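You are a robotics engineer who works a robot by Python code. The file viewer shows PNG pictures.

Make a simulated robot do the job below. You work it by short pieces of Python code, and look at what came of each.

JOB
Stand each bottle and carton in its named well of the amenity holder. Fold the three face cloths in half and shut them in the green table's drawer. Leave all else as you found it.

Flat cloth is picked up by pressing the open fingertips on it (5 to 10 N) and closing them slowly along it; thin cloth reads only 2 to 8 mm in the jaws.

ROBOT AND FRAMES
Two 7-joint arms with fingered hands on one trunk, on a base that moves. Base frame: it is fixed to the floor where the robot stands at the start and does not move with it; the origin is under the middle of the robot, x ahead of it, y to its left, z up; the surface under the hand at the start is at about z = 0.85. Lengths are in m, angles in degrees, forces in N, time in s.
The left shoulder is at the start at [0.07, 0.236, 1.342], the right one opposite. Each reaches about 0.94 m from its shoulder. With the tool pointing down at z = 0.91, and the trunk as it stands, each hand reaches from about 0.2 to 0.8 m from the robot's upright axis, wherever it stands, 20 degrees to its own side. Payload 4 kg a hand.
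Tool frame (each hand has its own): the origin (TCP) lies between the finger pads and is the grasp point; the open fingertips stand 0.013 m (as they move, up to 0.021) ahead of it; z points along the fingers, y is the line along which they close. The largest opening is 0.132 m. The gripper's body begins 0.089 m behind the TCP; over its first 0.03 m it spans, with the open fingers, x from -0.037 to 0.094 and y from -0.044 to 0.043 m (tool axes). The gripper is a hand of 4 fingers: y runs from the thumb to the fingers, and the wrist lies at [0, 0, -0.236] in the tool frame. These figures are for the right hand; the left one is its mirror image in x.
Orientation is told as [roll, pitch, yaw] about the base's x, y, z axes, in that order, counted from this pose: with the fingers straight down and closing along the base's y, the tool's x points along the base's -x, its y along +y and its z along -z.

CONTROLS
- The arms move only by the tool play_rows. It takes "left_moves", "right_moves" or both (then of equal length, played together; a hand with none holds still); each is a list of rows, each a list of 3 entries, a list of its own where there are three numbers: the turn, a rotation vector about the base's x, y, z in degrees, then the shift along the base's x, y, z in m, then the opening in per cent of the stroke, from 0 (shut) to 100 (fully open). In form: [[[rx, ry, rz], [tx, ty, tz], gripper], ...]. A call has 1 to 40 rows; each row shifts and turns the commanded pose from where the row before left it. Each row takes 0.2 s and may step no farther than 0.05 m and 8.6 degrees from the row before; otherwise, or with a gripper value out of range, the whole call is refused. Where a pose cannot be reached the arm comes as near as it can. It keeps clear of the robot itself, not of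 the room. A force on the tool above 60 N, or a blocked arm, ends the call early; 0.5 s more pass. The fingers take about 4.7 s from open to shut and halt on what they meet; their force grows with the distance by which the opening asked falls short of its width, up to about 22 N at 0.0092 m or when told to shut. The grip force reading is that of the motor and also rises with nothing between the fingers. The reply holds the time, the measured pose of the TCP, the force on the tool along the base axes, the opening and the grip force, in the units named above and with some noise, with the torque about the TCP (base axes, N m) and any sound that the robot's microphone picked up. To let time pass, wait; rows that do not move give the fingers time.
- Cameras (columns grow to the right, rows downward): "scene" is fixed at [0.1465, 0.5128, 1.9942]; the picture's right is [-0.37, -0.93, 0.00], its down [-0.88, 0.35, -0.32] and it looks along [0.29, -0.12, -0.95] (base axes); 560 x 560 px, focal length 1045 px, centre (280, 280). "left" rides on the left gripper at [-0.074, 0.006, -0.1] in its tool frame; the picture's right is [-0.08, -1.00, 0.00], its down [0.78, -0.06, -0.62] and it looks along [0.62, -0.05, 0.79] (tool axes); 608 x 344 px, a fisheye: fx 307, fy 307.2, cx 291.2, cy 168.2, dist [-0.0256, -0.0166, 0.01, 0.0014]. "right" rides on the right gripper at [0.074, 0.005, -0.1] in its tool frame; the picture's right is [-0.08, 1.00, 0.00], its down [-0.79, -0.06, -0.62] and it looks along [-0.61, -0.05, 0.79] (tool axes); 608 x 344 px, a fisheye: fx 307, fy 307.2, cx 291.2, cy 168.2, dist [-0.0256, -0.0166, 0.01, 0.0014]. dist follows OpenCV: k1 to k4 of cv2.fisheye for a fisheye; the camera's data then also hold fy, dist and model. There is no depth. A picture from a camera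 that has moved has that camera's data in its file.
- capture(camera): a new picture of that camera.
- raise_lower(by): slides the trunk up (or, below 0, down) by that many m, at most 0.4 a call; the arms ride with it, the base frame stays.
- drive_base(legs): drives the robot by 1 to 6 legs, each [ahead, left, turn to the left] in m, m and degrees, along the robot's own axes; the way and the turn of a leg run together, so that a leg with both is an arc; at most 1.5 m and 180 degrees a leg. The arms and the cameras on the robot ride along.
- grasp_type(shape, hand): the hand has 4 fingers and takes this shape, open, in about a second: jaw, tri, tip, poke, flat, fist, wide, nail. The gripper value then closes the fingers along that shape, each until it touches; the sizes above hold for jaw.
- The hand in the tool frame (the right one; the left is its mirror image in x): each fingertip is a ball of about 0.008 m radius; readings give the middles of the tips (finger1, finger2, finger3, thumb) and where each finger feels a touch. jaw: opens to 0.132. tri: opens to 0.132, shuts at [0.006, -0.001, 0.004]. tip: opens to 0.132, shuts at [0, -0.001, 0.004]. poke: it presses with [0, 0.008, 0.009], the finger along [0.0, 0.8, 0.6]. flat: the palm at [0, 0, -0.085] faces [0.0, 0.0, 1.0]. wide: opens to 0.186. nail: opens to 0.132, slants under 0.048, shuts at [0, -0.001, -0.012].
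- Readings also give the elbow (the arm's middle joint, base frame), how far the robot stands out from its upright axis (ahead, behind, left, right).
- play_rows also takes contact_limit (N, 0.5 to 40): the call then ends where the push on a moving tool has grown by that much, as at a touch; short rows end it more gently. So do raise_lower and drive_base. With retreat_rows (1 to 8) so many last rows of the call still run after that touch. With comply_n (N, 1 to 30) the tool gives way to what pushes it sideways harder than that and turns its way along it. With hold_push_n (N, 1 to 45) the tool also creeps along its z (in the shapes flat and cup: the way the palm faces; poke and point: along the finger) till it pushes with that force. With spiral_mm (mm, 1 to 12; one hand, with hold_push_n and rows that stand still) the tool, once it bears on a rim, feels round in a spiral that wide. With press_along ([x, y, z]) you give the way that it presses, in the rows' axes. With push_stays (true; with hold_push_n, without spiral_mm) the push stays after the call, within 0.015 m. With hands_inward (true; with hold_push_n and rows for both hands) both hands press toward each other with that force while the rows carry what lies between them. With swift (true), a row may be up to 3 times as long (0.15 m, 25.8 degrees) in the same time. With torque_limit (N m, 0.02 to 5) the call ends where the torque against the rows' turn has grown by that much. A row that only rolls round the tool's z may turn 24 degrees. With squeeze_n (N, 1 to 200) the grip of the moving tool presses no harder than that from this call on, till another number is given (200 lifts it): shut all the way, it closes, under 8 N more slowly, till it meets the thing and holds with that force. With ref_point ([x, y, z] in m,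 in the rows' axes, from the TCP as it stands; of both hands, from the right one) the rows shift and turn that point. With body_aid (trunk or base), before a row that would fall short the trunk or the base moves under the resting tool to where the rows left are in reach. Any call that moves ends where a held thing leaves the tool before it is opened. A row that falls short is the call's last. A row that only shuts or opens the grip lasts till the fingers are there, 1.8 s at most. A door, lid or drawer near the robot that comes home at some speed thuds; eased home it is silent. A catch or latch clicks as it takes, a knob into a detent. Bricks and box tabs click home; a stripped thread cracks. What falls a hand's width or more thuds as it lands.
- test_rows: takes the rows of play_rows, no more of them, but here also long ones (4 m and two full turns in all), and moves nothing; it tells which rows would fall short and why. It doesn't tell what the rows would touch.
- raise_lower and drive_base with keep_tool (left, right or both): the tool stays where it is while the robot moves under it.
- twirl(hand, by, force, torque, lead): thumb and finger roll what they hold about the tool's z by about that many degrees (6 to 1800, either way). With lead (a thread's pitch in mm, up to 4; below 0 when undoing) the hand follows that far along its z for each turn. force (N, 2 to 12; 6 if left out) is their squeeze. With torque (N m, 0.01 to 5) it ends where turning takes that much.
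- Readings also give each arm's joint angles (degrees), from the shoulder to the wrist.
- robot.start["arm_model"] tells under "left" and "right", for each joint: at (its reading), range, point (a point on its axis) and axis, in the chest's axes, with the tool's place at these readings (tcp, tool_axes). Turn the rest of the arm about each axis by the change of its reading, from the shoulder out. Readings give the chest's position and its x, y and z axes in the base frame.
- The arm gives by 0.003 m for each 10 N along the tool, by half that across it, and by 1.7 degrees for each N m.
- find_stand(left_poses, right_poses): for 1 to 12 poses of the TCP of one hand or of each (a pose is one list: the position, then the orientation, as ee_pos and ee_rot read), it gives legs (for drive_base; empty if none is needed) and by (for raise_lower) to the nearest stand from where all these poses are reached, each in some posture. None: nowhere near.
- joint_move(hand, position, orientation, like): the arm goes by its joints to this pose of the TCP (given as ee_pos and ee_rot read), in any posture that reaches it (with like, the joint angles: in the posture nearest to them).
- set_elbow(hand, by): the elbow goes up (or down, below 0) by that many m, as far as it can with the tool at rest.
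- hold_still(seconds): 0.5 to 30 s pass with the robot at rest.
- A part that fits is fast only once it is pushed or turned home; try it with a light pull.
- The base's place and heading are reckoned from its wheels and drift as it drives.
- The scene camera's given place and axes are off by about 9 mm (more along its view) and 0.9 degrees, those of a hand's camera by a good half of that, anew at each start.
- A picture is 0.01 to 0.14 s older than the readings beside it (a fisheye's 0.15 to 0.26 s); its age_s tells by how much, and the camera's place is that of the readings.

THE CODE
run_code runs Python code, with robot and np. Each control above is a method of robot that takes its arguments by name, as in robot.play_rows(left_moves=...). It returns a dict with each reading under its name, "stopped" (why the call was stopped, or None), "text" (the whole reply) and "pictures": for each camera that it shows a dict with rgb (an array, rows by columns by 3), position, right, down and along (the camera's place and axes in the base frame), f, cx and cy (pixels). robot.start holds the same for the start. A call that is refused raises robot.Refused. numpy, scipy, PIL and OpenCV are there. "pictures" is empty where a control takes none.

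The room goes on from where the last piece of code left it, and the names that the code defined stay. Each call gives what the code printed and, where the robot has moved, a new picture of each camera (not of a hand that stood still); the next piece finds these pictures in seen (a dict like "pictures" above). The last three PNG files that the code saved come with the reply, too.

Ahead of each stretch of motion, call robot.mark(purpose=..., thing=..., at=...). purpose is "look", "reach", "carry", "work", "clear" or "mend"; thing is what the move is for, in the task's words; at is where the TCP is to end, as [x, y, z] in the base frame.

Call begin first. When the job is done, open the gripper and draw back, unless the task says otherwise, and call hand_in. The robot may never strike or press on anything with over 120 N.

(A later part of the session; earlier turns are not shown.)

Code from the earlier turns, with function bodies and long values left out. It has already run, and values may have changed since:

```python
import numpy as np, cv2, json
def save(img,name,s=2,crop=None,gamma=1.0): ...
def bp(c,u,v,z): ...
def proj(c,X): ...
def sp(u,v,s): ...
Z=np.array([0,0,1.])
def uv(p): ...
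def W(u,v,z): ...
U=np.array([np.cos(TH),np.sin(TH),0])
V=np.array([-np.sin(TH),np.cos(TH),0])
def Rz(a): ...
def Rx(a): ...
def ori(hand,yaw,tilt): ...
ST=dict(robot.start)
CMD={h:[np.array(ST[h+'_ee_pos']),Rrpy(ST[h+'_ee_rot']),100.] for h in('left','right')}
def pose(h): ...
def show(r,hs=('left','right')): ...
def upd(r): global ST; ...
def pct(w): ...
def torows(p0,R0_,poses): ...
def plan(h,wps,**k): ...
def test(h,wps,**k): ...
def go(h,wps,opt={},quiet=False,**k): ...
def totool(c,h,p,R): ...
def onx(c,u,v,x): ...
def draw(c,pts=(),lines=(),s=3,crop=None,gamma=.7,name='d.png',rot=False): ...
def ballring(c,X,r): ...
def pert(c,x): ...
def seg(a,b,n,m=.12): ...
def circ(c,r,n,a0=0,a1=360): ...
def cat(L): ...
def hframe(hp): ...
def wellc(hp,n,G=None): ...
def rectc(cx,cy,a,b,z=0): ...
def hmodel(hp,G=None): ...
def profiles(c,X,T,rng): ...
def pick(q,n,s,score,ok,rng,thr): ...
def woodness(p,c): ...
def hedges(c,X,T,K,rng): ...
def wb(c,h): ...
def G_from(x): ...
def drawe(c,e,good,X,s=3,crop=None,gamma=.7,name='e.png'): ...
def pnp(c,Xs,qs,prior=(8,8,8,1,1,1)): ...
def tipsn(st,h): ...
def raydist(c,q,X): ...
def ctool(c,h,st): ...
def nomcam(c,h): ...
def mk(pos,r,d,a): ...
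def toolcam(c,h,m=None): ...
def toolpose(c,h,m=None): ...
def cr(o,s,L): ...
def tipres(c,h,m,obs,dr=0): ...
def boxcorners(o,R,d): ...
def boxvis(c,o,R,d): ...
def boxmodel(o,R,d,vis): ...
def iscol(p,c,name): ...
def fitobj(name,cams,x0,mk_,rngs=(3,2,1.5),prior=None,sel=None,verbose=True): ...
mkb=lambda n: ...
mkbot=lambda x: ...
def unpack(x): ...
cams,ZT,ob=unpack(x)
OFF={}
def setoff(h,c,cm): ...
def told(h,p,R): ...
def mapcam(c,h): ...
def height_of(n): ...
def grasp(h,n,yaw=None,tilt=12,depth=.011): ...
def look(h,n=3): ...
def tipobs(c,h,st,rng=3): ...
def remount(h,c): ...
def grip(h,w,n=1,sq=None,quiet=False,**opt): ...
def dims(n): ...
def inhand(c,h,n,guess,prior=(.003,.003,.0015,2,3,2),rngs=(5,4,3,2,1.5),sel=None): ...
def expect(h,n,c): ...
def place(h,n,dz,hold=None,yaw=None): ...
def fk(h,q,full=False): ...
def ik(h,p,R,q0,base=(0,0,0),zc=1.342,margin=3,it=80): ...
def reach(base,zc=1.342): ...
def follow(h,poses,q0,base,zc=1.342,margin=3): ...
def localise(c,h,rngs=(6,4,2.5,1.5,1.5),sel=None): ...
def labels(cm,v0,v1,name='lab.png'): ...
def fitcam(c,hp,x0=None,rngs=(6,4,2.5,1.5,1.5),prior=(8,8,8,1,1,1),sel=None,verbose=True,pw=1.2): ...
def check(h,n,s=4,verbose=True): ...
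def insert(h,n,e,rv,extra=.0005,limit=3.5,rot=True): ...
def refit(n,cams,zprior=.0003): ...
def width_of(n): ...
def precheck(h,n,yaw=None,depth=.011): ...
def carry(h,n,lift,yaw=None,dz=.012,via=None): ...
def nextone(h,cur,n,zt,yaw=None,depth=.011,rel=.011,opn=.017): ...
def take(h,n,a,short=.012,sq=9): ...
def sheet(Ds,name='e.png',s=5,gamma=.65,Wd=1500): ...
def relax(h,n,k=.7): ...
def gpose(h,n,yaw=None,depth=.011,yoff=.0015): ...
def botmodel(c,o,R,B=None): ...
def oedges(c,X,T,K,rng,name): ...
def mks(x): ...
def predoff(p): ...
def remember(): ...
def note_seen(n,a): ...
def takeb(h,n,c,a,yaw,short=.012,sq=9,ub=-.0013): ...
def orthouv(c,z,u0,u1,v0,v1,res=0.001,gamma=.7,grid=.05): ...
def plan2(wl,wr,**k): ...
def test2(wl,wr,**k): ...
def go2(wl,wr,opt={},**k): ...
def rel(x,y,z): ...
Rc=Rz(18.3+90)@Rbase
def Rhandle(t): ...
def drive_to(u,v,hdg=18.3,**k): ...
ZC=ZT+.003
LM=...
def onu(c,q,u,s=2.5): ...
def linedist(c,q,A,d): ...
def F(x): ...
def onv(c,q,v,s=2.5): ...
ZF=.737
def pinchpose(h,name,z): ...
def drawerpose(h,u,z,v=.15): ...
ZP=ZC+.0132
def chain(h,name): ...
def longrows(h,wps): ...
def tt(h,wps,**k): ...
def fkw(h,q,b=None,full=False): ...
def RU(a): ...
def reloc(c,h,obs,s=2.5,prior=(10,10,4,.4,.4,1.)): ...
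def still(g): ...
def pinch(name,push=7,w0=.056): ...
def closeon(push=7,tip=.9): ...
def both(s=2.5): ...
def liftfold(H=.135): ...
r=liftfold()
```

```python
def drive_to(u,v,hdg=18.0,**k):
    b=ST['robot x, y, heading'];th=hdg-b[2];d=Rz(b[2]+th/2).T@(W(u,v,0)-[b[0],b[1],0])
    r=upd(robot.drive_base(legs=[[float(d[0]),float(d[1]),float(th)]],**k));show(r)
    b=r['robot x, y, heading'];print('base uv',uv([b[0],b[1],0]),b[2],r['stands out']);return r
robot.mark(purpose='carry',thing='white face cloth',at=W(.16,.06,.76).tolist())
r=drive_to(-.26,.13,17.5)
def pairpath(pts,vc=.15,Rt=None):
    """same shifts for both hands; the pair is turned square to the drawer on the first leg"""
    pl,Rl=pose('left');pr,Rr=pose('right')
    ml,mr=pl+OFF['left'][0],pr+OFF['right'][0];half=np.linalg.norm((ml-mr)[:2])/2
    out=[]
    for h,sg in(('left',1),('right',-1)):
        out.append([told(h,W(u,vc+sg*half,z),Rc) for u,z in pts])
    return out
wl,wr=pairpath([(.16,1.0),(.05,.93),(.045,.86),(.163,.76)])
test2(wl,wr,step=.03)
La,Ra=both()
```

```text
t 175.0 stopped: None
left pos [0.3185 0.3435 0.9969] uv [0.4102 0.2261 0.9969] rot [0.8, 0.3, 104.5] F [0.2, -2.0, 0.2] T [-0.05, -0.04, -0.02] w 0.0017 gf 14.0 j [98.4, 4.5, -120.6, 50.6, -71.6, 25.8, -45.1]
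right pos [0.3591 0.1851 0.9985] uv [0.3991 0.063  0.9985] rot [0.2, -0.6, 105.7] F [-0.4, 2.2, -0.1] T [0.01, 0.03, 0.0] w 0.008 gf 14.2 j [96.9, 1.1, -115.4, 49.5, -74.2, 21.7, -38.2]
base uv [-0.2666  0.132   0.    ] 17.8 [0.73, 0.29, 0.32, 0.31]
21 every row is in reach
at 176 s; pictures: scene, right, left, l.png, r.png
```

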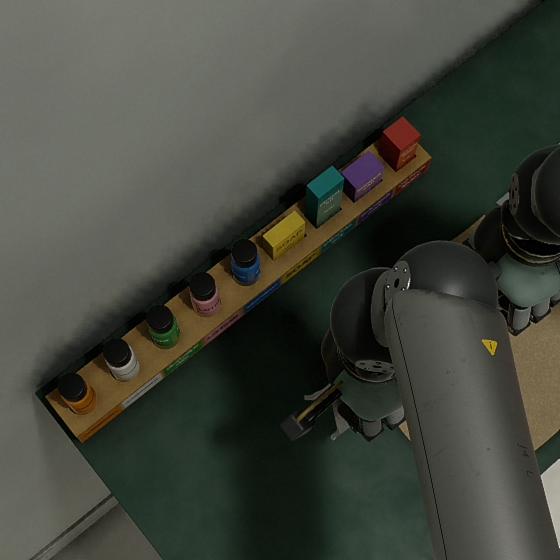

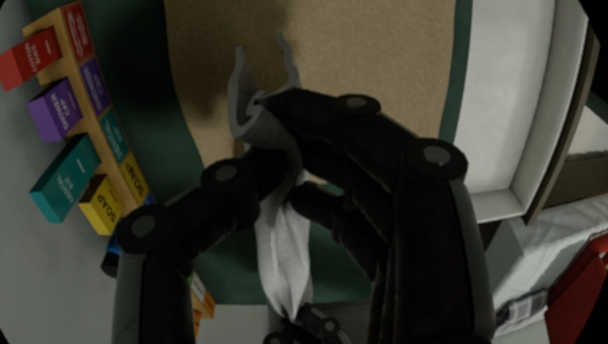

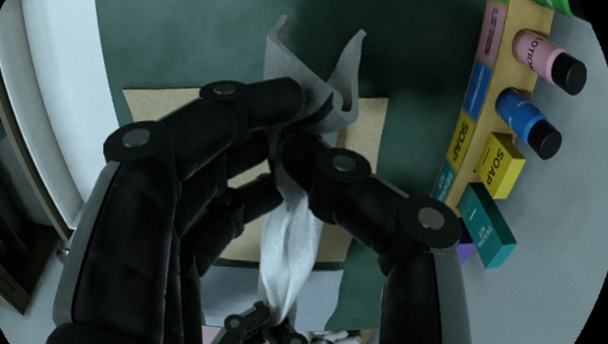

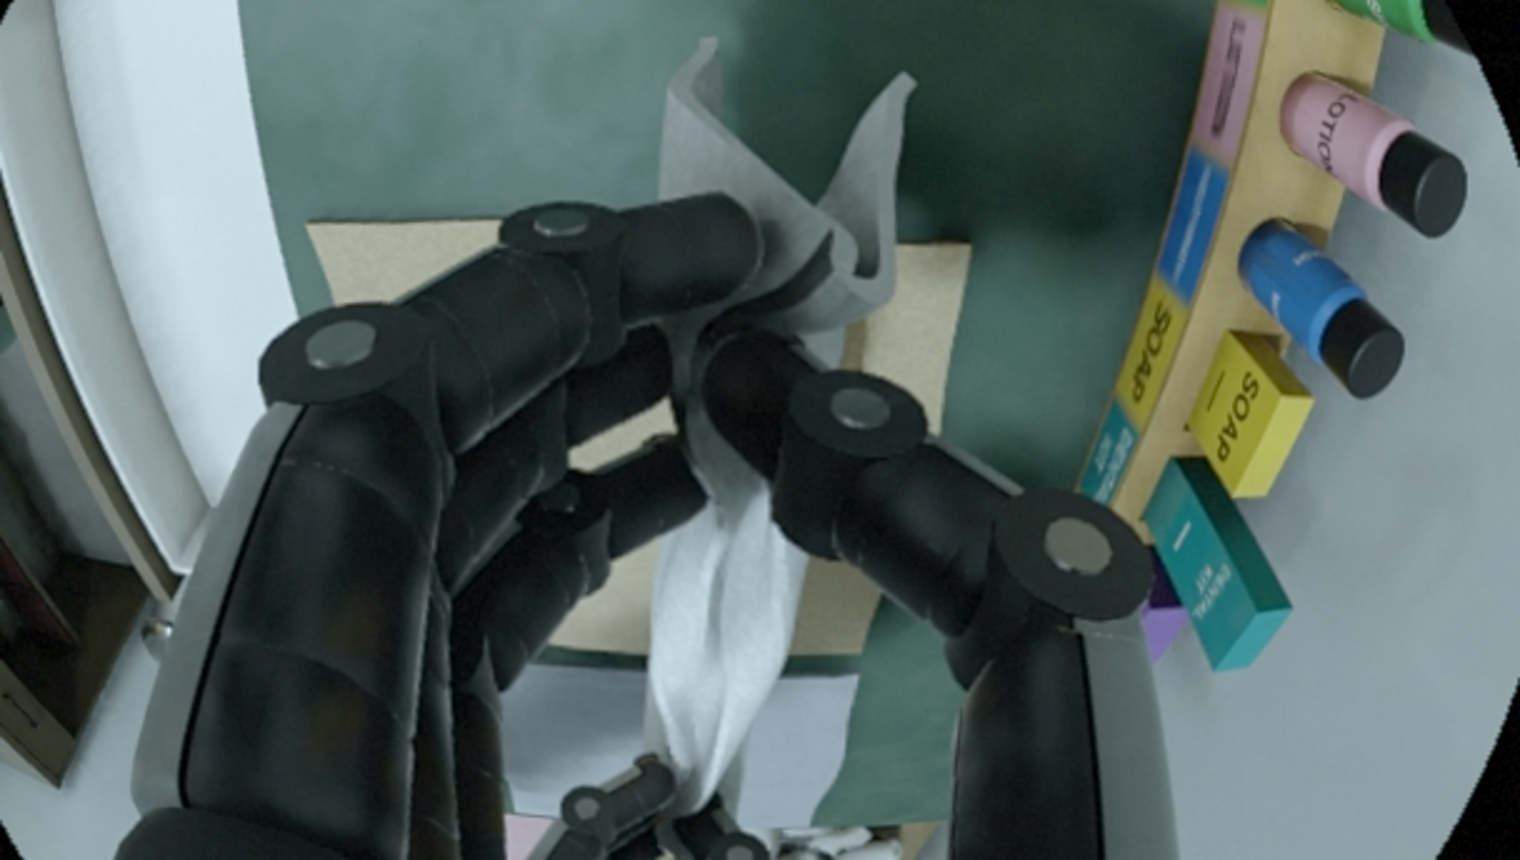

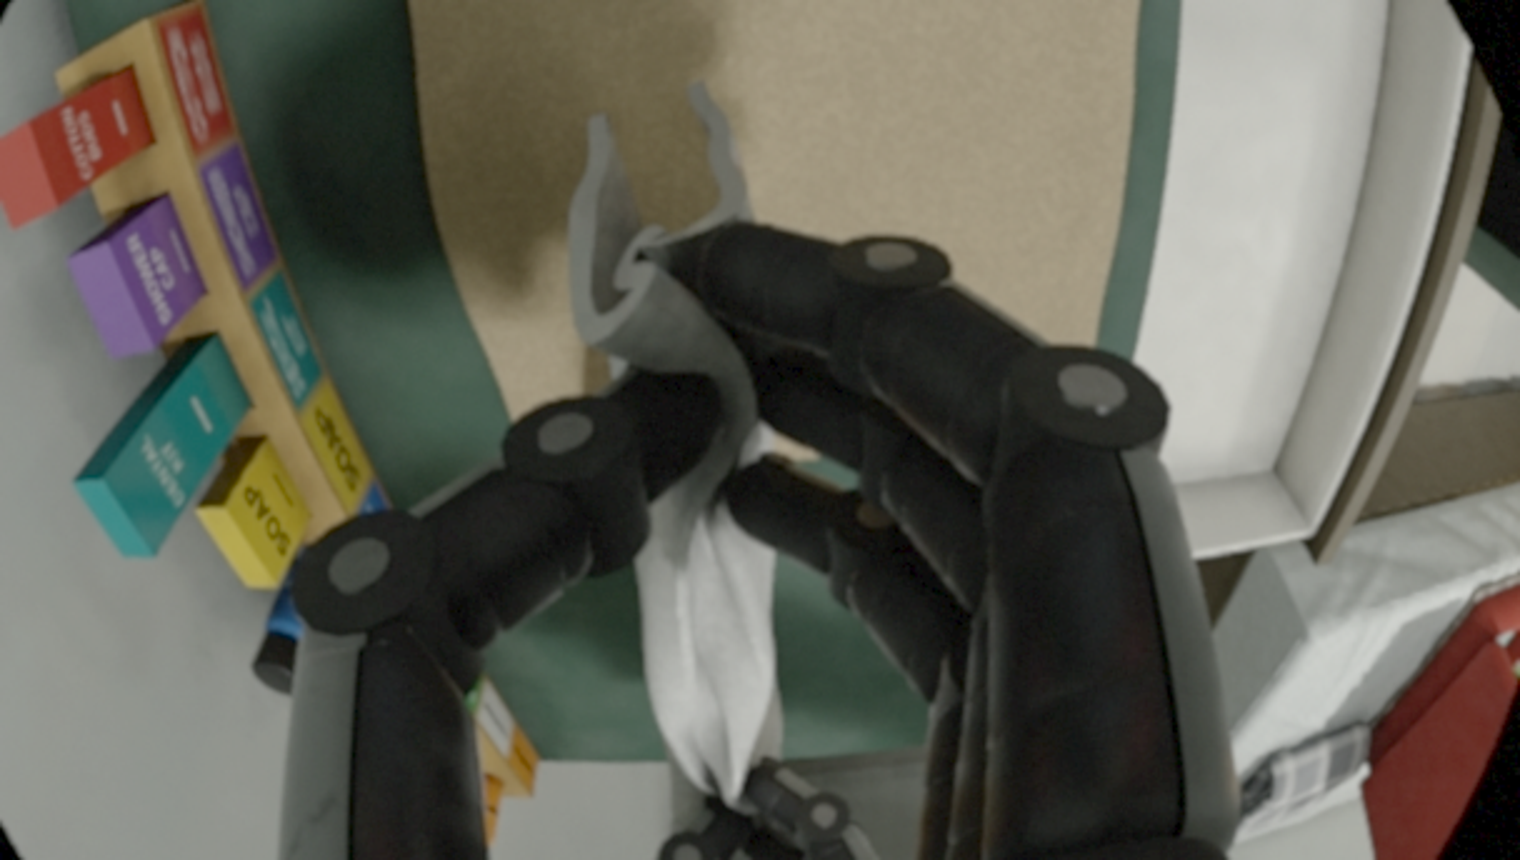

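```python
o0=OFF['left'][0].copy()
Lam=reloc(La,'left',[('tNL',(306,223)),('tFL',(971,243)),('tFR',(862,652)),('gFL',(860,673))])
drift=(OFF['left'][0]-o0)*[1,1,0];OFF['right']=(OFF['right'][0]+drift,OFF['right'][1]);print('drift',uv(drift))
OFAR={h:OFF[h] for h in OFF}
pl,pr=pose('left')[0]+OFF['left'][0],pose('right')[0]+OFF['right'][0];HALF=np.linalg.norm((pl-pr)[:2])/2;print('half',HALF)
NEAR={'left':W(-.004,-.005,0),'right':W(-.003,.003,-.001)}
for h in OFF: OFF[h]=(OFAR[h][0]+NEAR[h],OFAR[h][1])
def pairpath(pts,half,vc=.15):
    return [[told(h,W(u,vc+sg*half,z),Rc) for u,z in pts] for h,sg in(('left',1),('right',-1))]
wl,wr=pairpath([(.17,1.0),(.055,.93),(.045,.865)],HALF-.001)
r=go2(wl,wr,step=.026,blend=.05);La,Ra=both()
```

```text
[ 2.8  -0.32  1.7  -0.11 -0.15 -0.45] [-0.  -0.2 -0.1  0.2  0.1  0.2  0.1  0.1]
left told [0.4093 0.2266 0.9977] map-told [ 4.9926 15.2195  4.8836] [ 0.3543 -0.6535  0.72  ]
  map pose [0.4143 0.2418 1.0025] [  0.142    0.3138 105.2534]
drift [ 0.0022 -0.0014  0.    ]
half 0.08736796386256522
t 180.1 stopped: None
left pos [-0.0304  0.229   0.8619] uv [0.043  0.227  0.8619] rot [0.7, 0.4, 107.3] F [1.3, -3.5, -0.3] T [-0.09, 0.05, -0.03] w 0.0015 gf 14.1 j [83.5, 22.8, -120.1, 126.4, -65.7, -23.2, 9.8]
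right pos [0.0167 0.0671 0.8651] uv [0.0369 0.0585 0.8651] rot [0.0, -0.5, 107.9] F [-0.8, 3.7, -0.1] T [0.06, 0.05, 0.01] w 0.0078 gf 14.0 j [83.7, 16.9, -119.3, 125.3, -66.7, -22.8, 14.8]
  | left joints allow a turn about the tool's z of: [190.0, -160.0]
  | right joints allow a turn about the tool's z of: [160.0, -190.0]
at 181 s; pictures: scene, right, left, l.png, r.png
```

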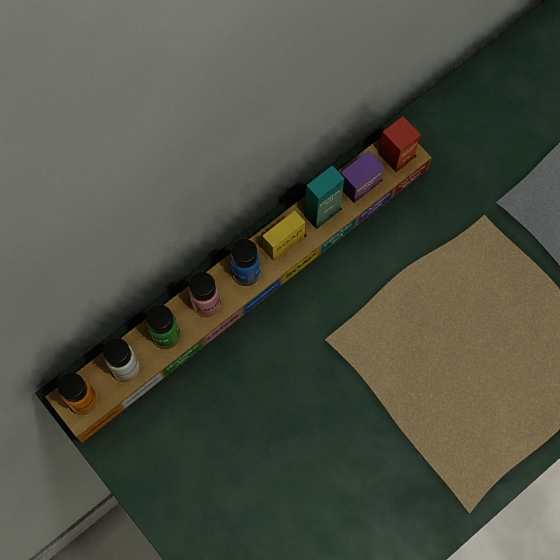

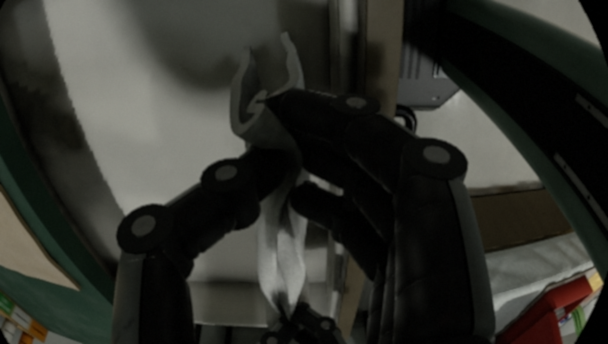

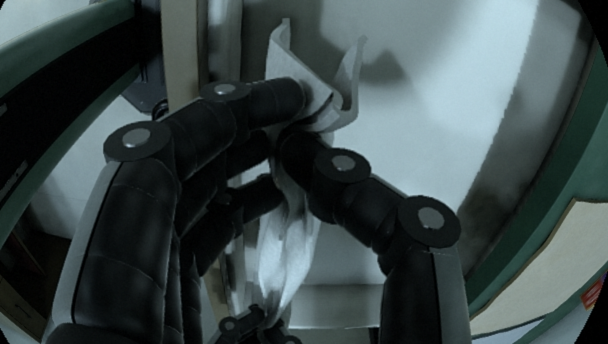

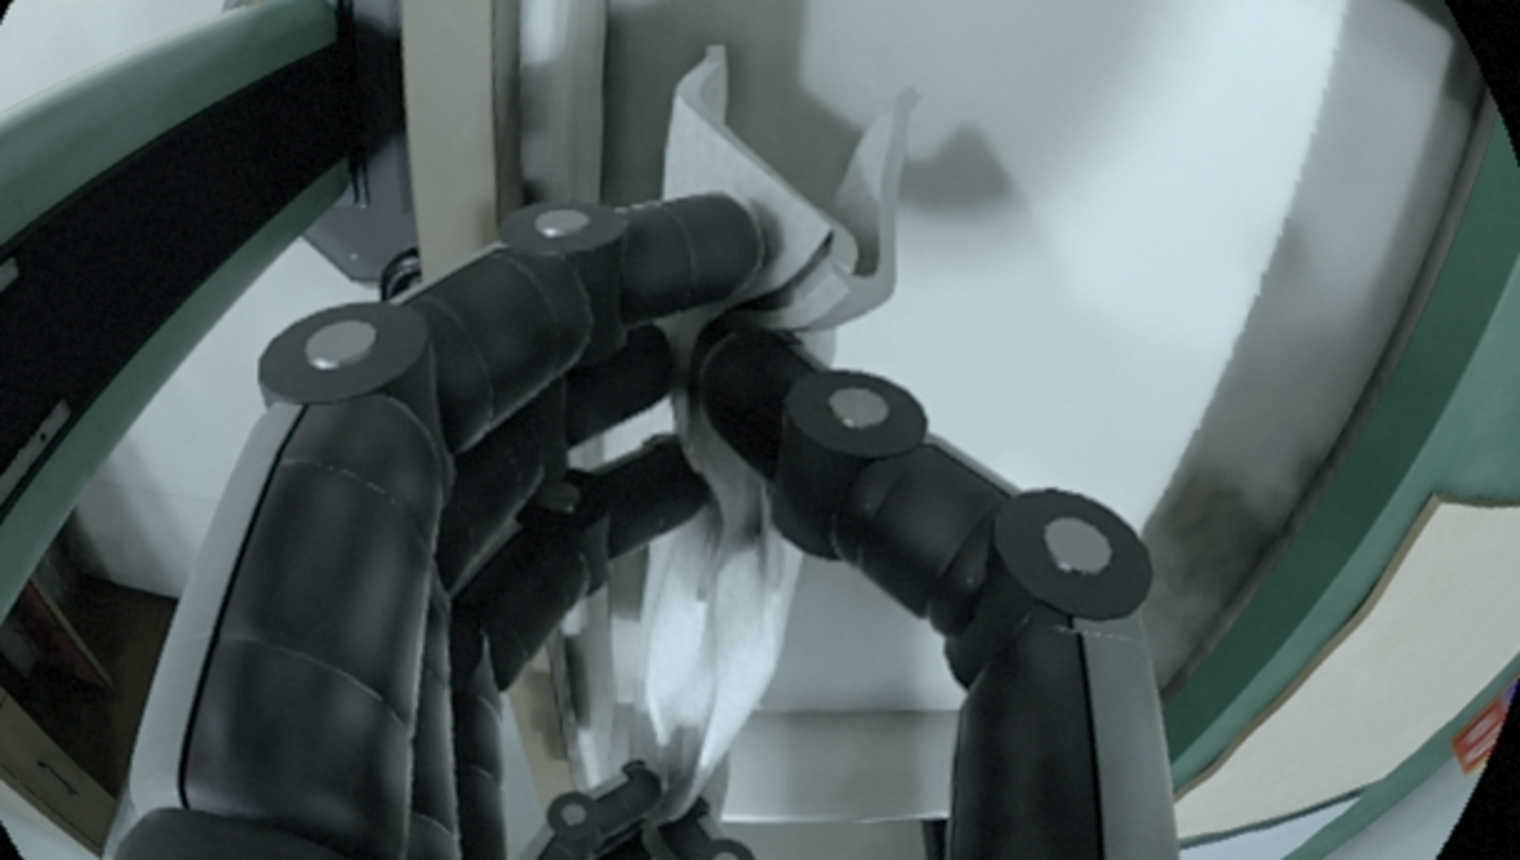

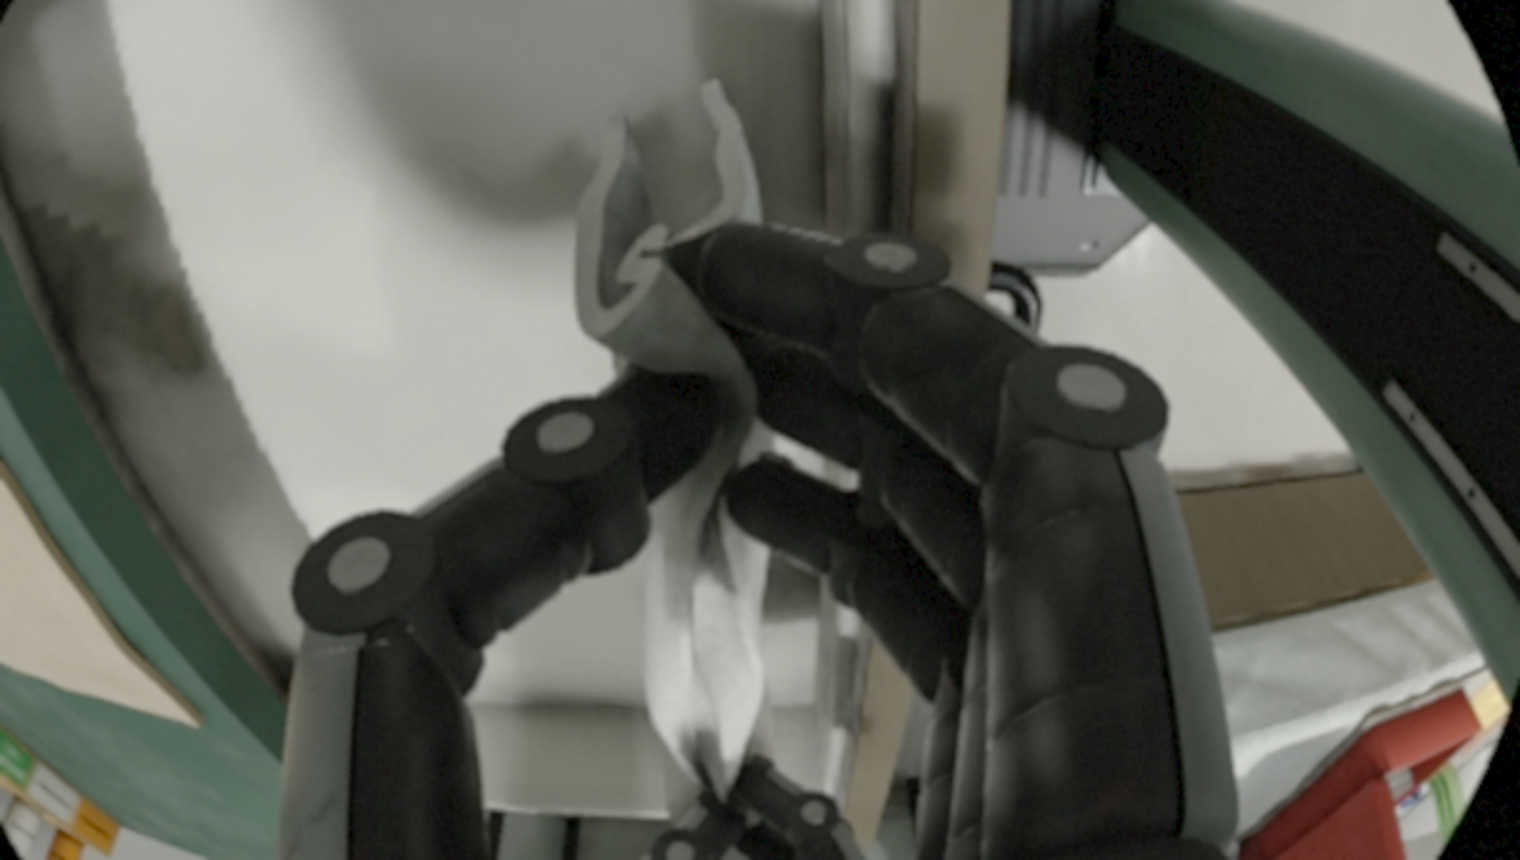

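```python
cl,cr_=mapcam(La,'left'),mapcam(Ra,'right')
B=lambda c,q,z:uv(bp(c,*sp(*q,2.5),z))
print('L tNL',B(cl,(1437,497),ZC),uv(LM['tNL']),'front wall',B(cl,(603,100),ZF),'side',B(cl,(850,710),ZF),B(cl,(850,820),.805))
print('R tNL',B(cr_,(200,724),ZC),'front wall',B(cr_,(823,100),ZF),'side',B(cr_,(560,705),ZF),B(cr_,(560,810),.805))
tl=[np.linspace(W(.2405,-.3,ZT),W(.2405,.49,ZT),60),np.linspace(W(.002,-.068,ZF),W(.002,.368,ZF),40),np.linspace(W(.002,-.068,ZF),W(.3,-.068,ZF),40),np.linspace(W(.002,.368,ZF),W(.3,.368,ZF),40),np.linspace(W(-.006,-.09,.82),W(-.006,.39,.82),40)]
def drawseg(c,lines,name,s=2.5,gamma=.6):
    L=[]
    for l in lines:
        ok=proj(c,l)[:,0]>-500
        if ok.sum()>1:L.append(l[ok])
    draw(c,lines=L,s=s,gamma=gamma,name=name)
drawseg(cl,tl,'l.png');drawseg(cr_,tl,'r.png')
```

```text
L tNL [0.2637 0.2097 0.8565] [0.2596 0.213  0.8565] front wall [0.0075 0.2478 0.737 ] side [ 0.1405 -0.0762  0.737 ] [ 0.1358 -0.0837  0.805 ]
R tNL [0.2617 0.2118 0.8565] front wall [0.0109 0.0475 0.737 ] side [0.1612 0.3689 0.737 ] [0.1525 0.3701 0.805 ]
at 181 s; pictures: l.png, r.png
```

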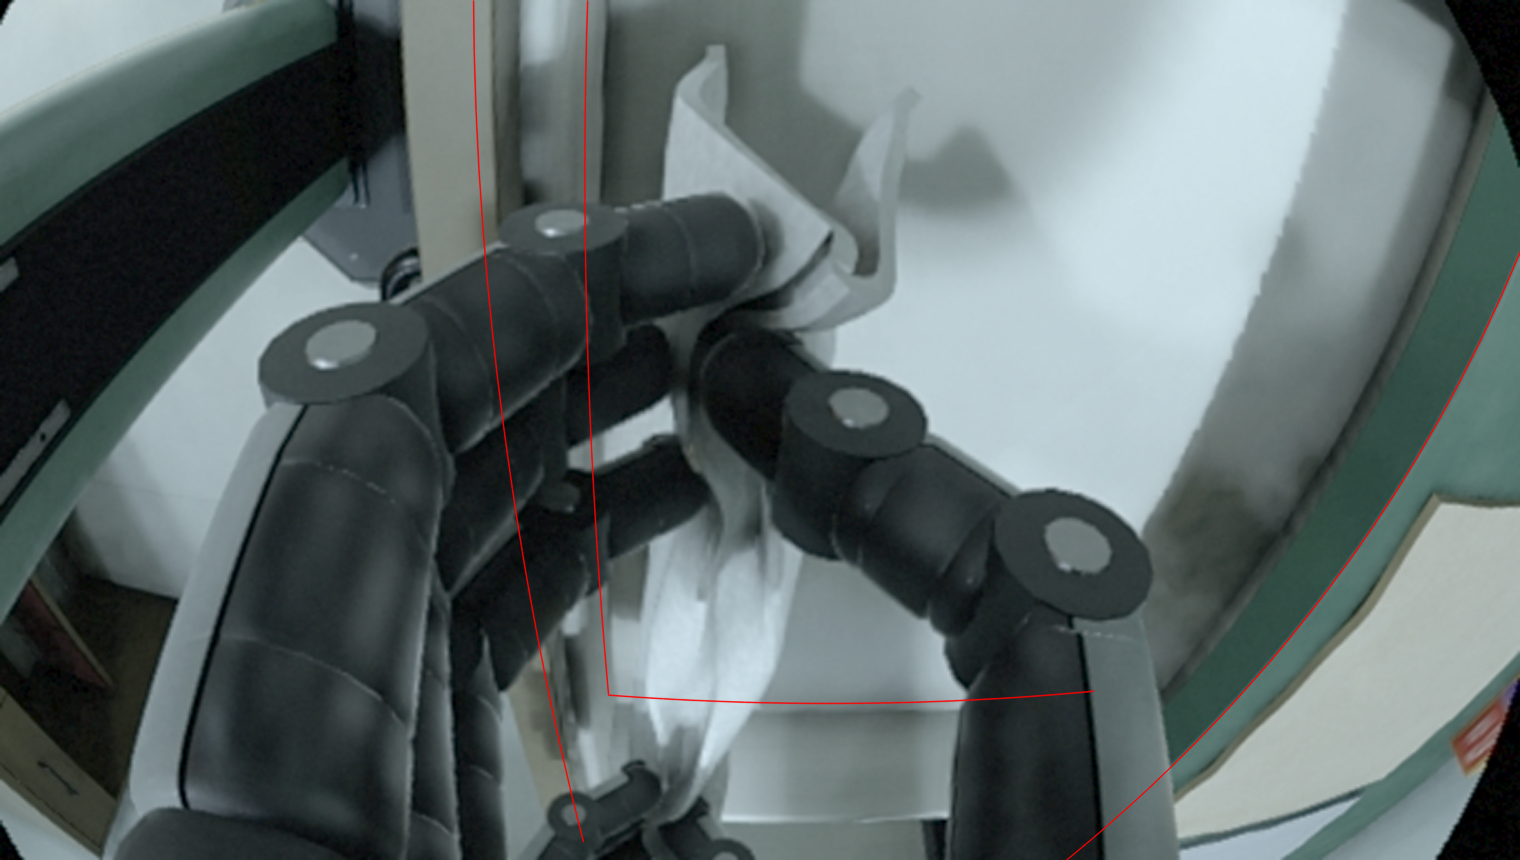

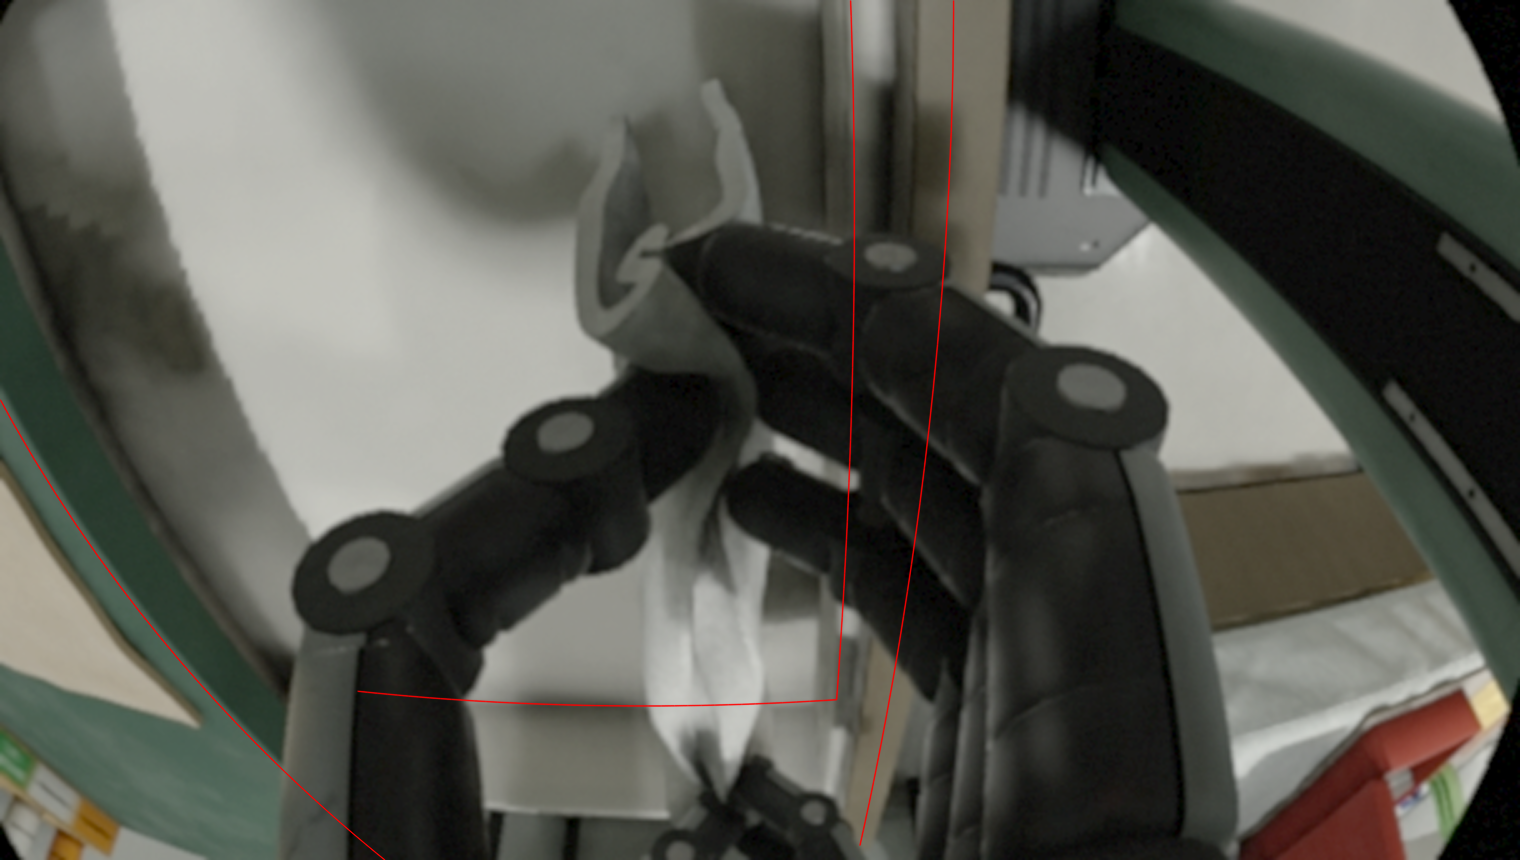

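```python
ZF=.739
def laypath(dz=0,slack=.002):
    pts=[(.005,-.018),(.033,-.037),(.083,-.078),(.108,-.096),(.121,-.101)]
    out=[]
    for h,sg in(('left',1),('right',-1)):
        p,R=pose(h);out.append([(p+U*a+Z*(b+dz)-V*sg*slack,R) for a,b in pts])
    return out
wl,wr=laypath()
r=go2(wl,wr,step=.012,blend=.015,opt=dict());La,Ra=both()
```

```text
t 184.6 stopped: None
left pos [0.0852 0.265  0.761 ] uv [0.1641 0.2248 0.761 ] rot [0.9, 0.4, 107.2] F [-0.4, -2.6, 3.9] T [-0.14, 0.07, -0.03] w 0.0015 gf 13.9 j [76.3, 19.3, -122.6, 93.7, -53.4, -14.4, -17.2]
right pos [0.1305 0.1065 0.7637] uv [0.1573 0.0601 0.7637] rot [0.0, -0.5, 108.0] F [-0.9, 2.6, 1.1] T [0.04, 0.0, 0.0] w 0.0078 gf 13.7 j [76.5, 14.7, -122.9, 93.1, -53.7, -14.9, -13.1]
  | left joints allow a turn about the tool's z of: [170.0, -210.0]
  | right joints allow a turn about the tool's z of: [200.0, -170.0]
at 185 s; pictures: scene, right, left, l.png, r.png
```

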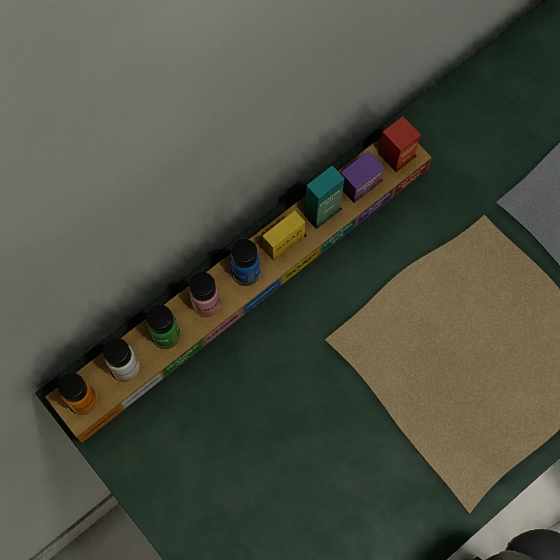

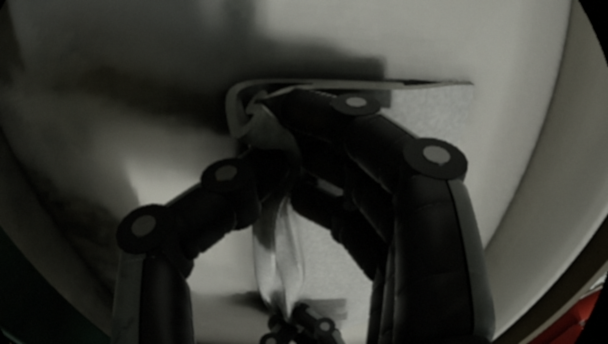

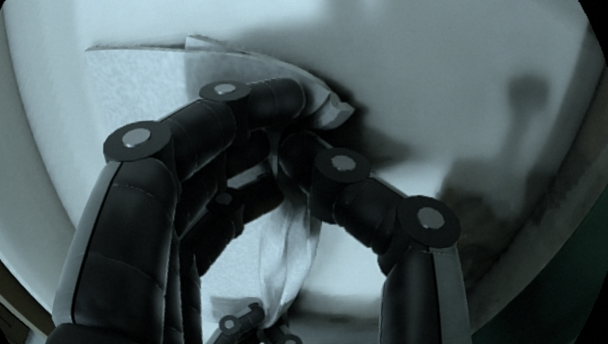

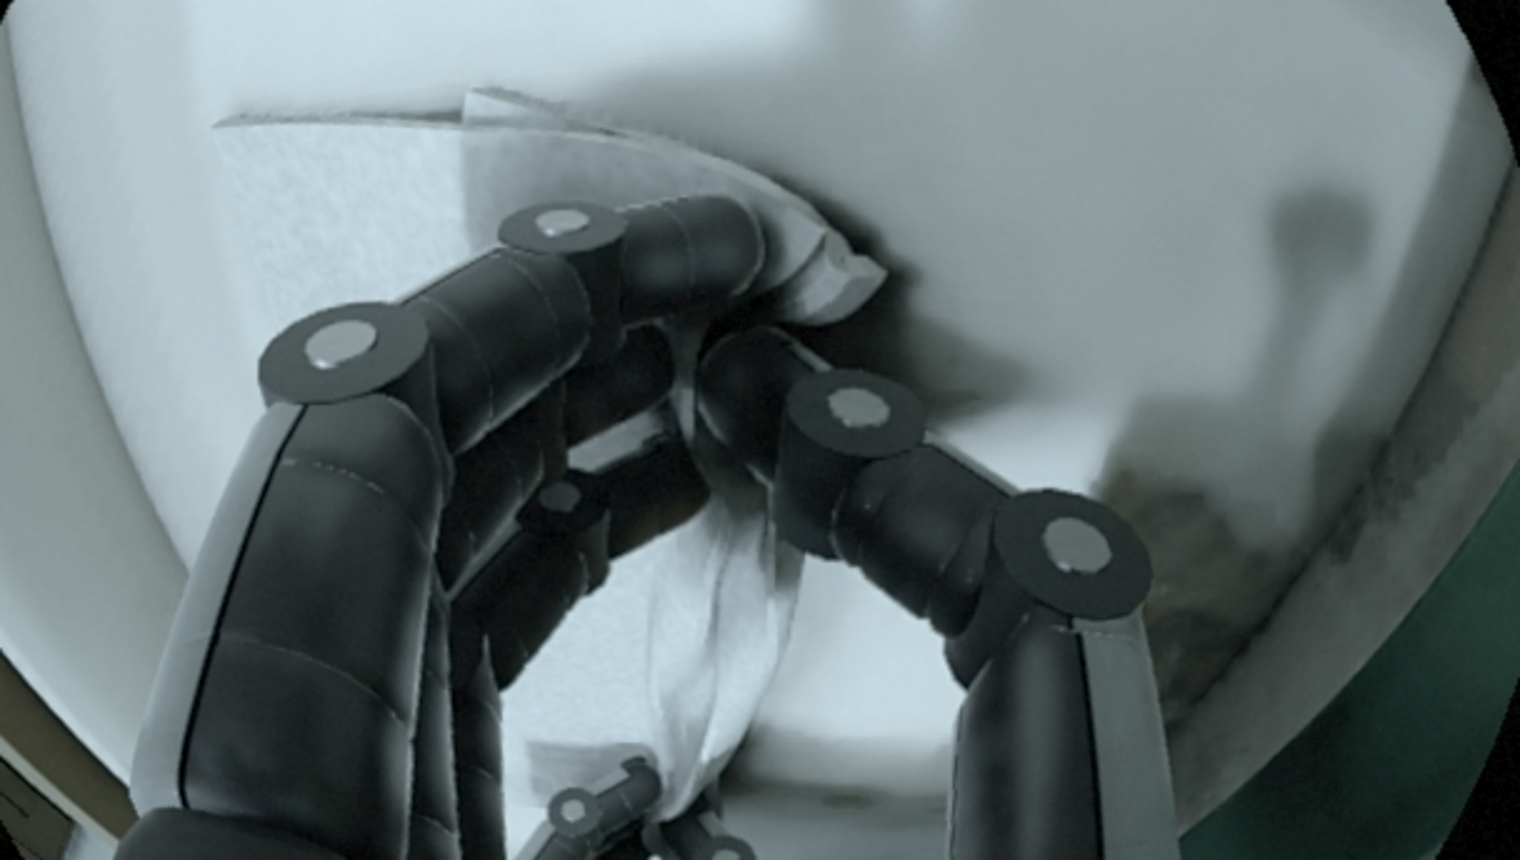

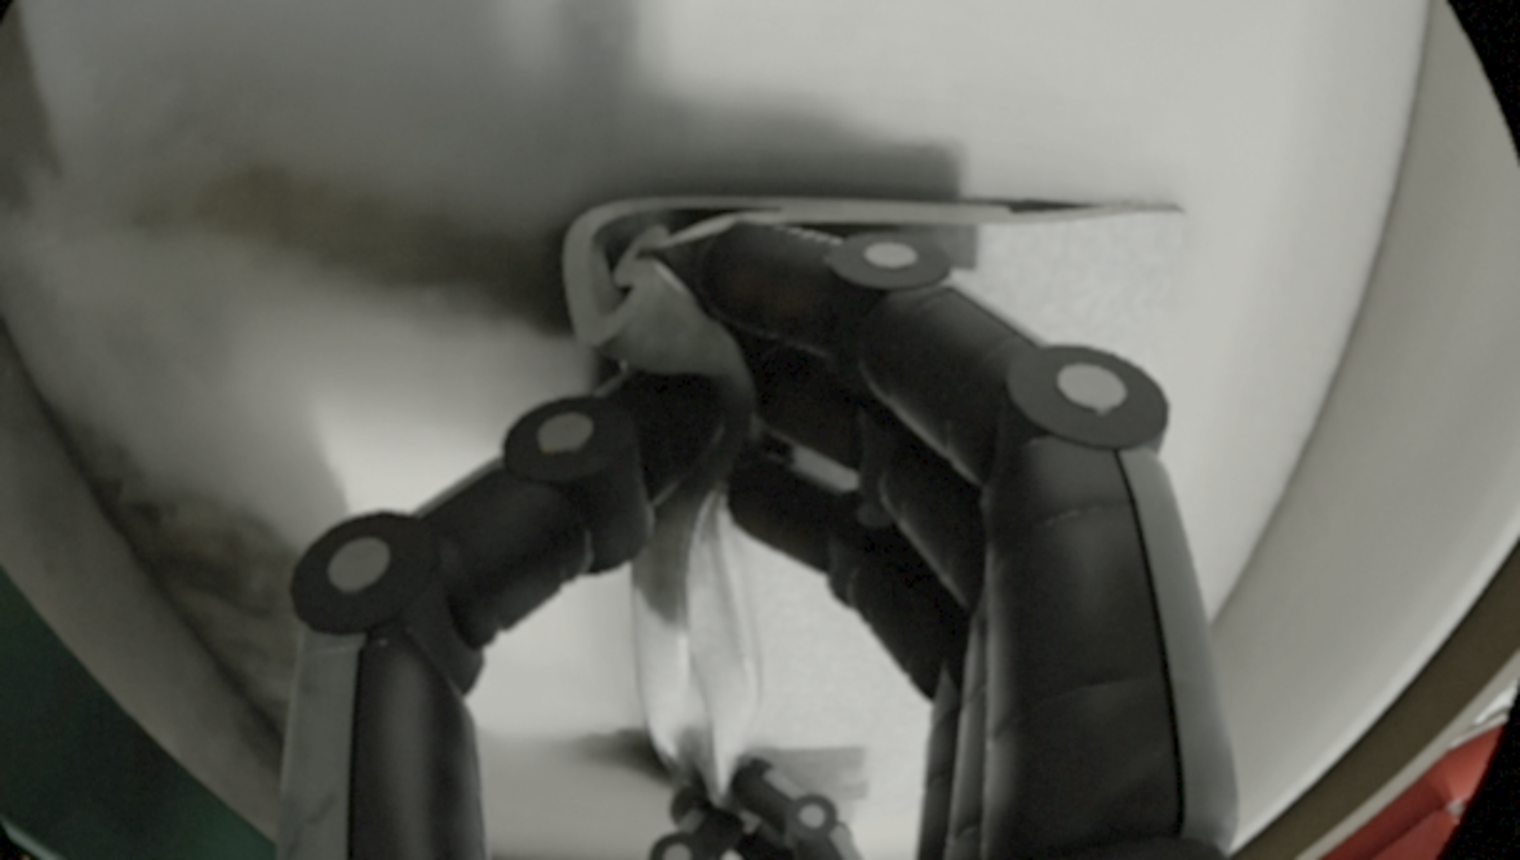

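```python
cl,cr_=mapcam(La,'left'),mapcam(Ra,'right')
print('L top',B(cl,(215,127),.746),'lower',B(cl,(466,92),.745),'pleat',B(cl,(885,272),.76))
print('R top',B(cr_,(1183,210),.746),'lower',B(cr_,(1010,210),.745),'pleat',B(cr_,(565,270),.76))
for h in OFF: print(uv(pose(h)[0]+OFF[h][0]))
save(La,'l.png',5,crop=(70,20,370,160),gamma=.8);save(Ra,'r.png',5,crop=(200,50,500,190),gamma=.6)
```

```text
L top [0.0714 0.2731 0.746 ] lower [0.1216 0.2752 0.745 ] pleat [0.188  0.2543 0.76  ]
R top [0.0758 0.0393 0.746 ] lower [0.1102 0.0409 0.745 ] pleat [0.1818 0.0409 0.76  ]
[0.1651 0.2351 0.7659]
[0.1636 0.0669 0.7643]
at 185 s; pictures: l.png, r.png
```

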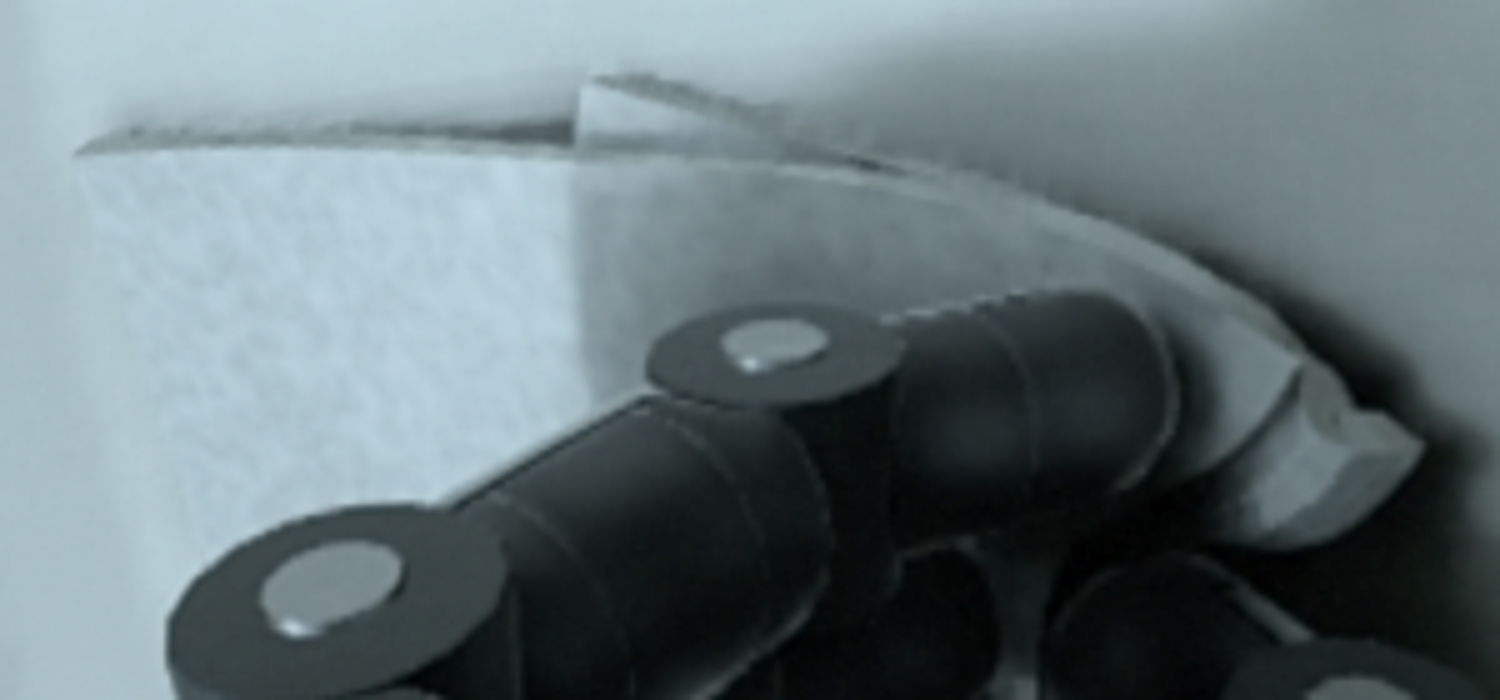

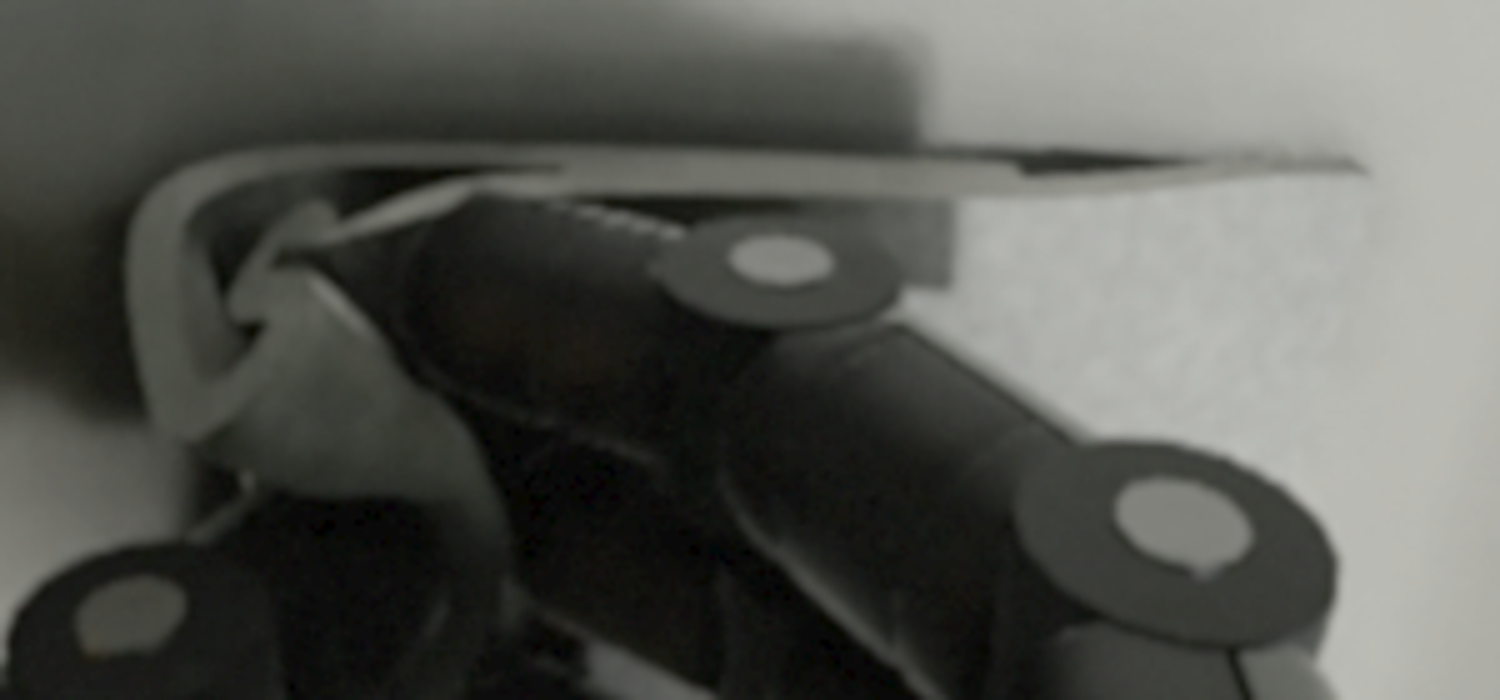

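```python
def pairrel(pts,slack=0):
    """pts in map (u,z) for the middle of the pair; both hands get the same shifts"""
    m=np.mean([uv(pose(h)[0]+OFF[h][0]) for h in OFF],0);out=[]
    for h,sg in(('left',1),('right',-1)):
        p,R=pose(h);out.append([(p+U*(a-m[0])+Z*(b-m[2])-V*sg*slack,R) for a,b in pts])
    return out
robot.mark(purpose='mend',thing='white face cloth (halves uneven)',at=(pose('right')[0]+U*.008).tolist())
wl,wr=pairrel([(.06,.875),(.026,.865),(.026,.846)],slack=.001)
if test2(wl,wr,step=.02,blend=.02):
    r=go2(wl,wr,step=.02,blend=.02);La,Ra=both()
```

```text
12 every row is in reach
t 187.4 stopped: None
left pos [-0.0465  0.2214  0.84  ] uv [0.0254 0.2248 0.84  ] rot [0.8, 0.2, 107.3] F [0.5, -1.0, -0.4] T [-0.09, 0.03, -0.01] w 0.0015 gf 14.1 j [79.6, 21.4, -121.3, 125.3, -65.3, -27.1, 10.2]
right pos [-0.0001  0.0637  0.8447] uv [0.0199 0.0605 0.8447] rot [0.0, -0.4, 108.0] F [-0.6, 1.6, 0.3] T [0.0, -0.03, 0.0] w 0.0048 gf 14.0 j [80.3, 15.4, -120.9, 124.4, -66.2, -26.4, 15.5]
  | left joints allow a turn about the tool's z of: [190.0, -160.0]
  | right joints allow a turn about the tool's z of: [160.0, -190.0]
at 188 s; pictures: scene, right, left, l.png, r.png
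```

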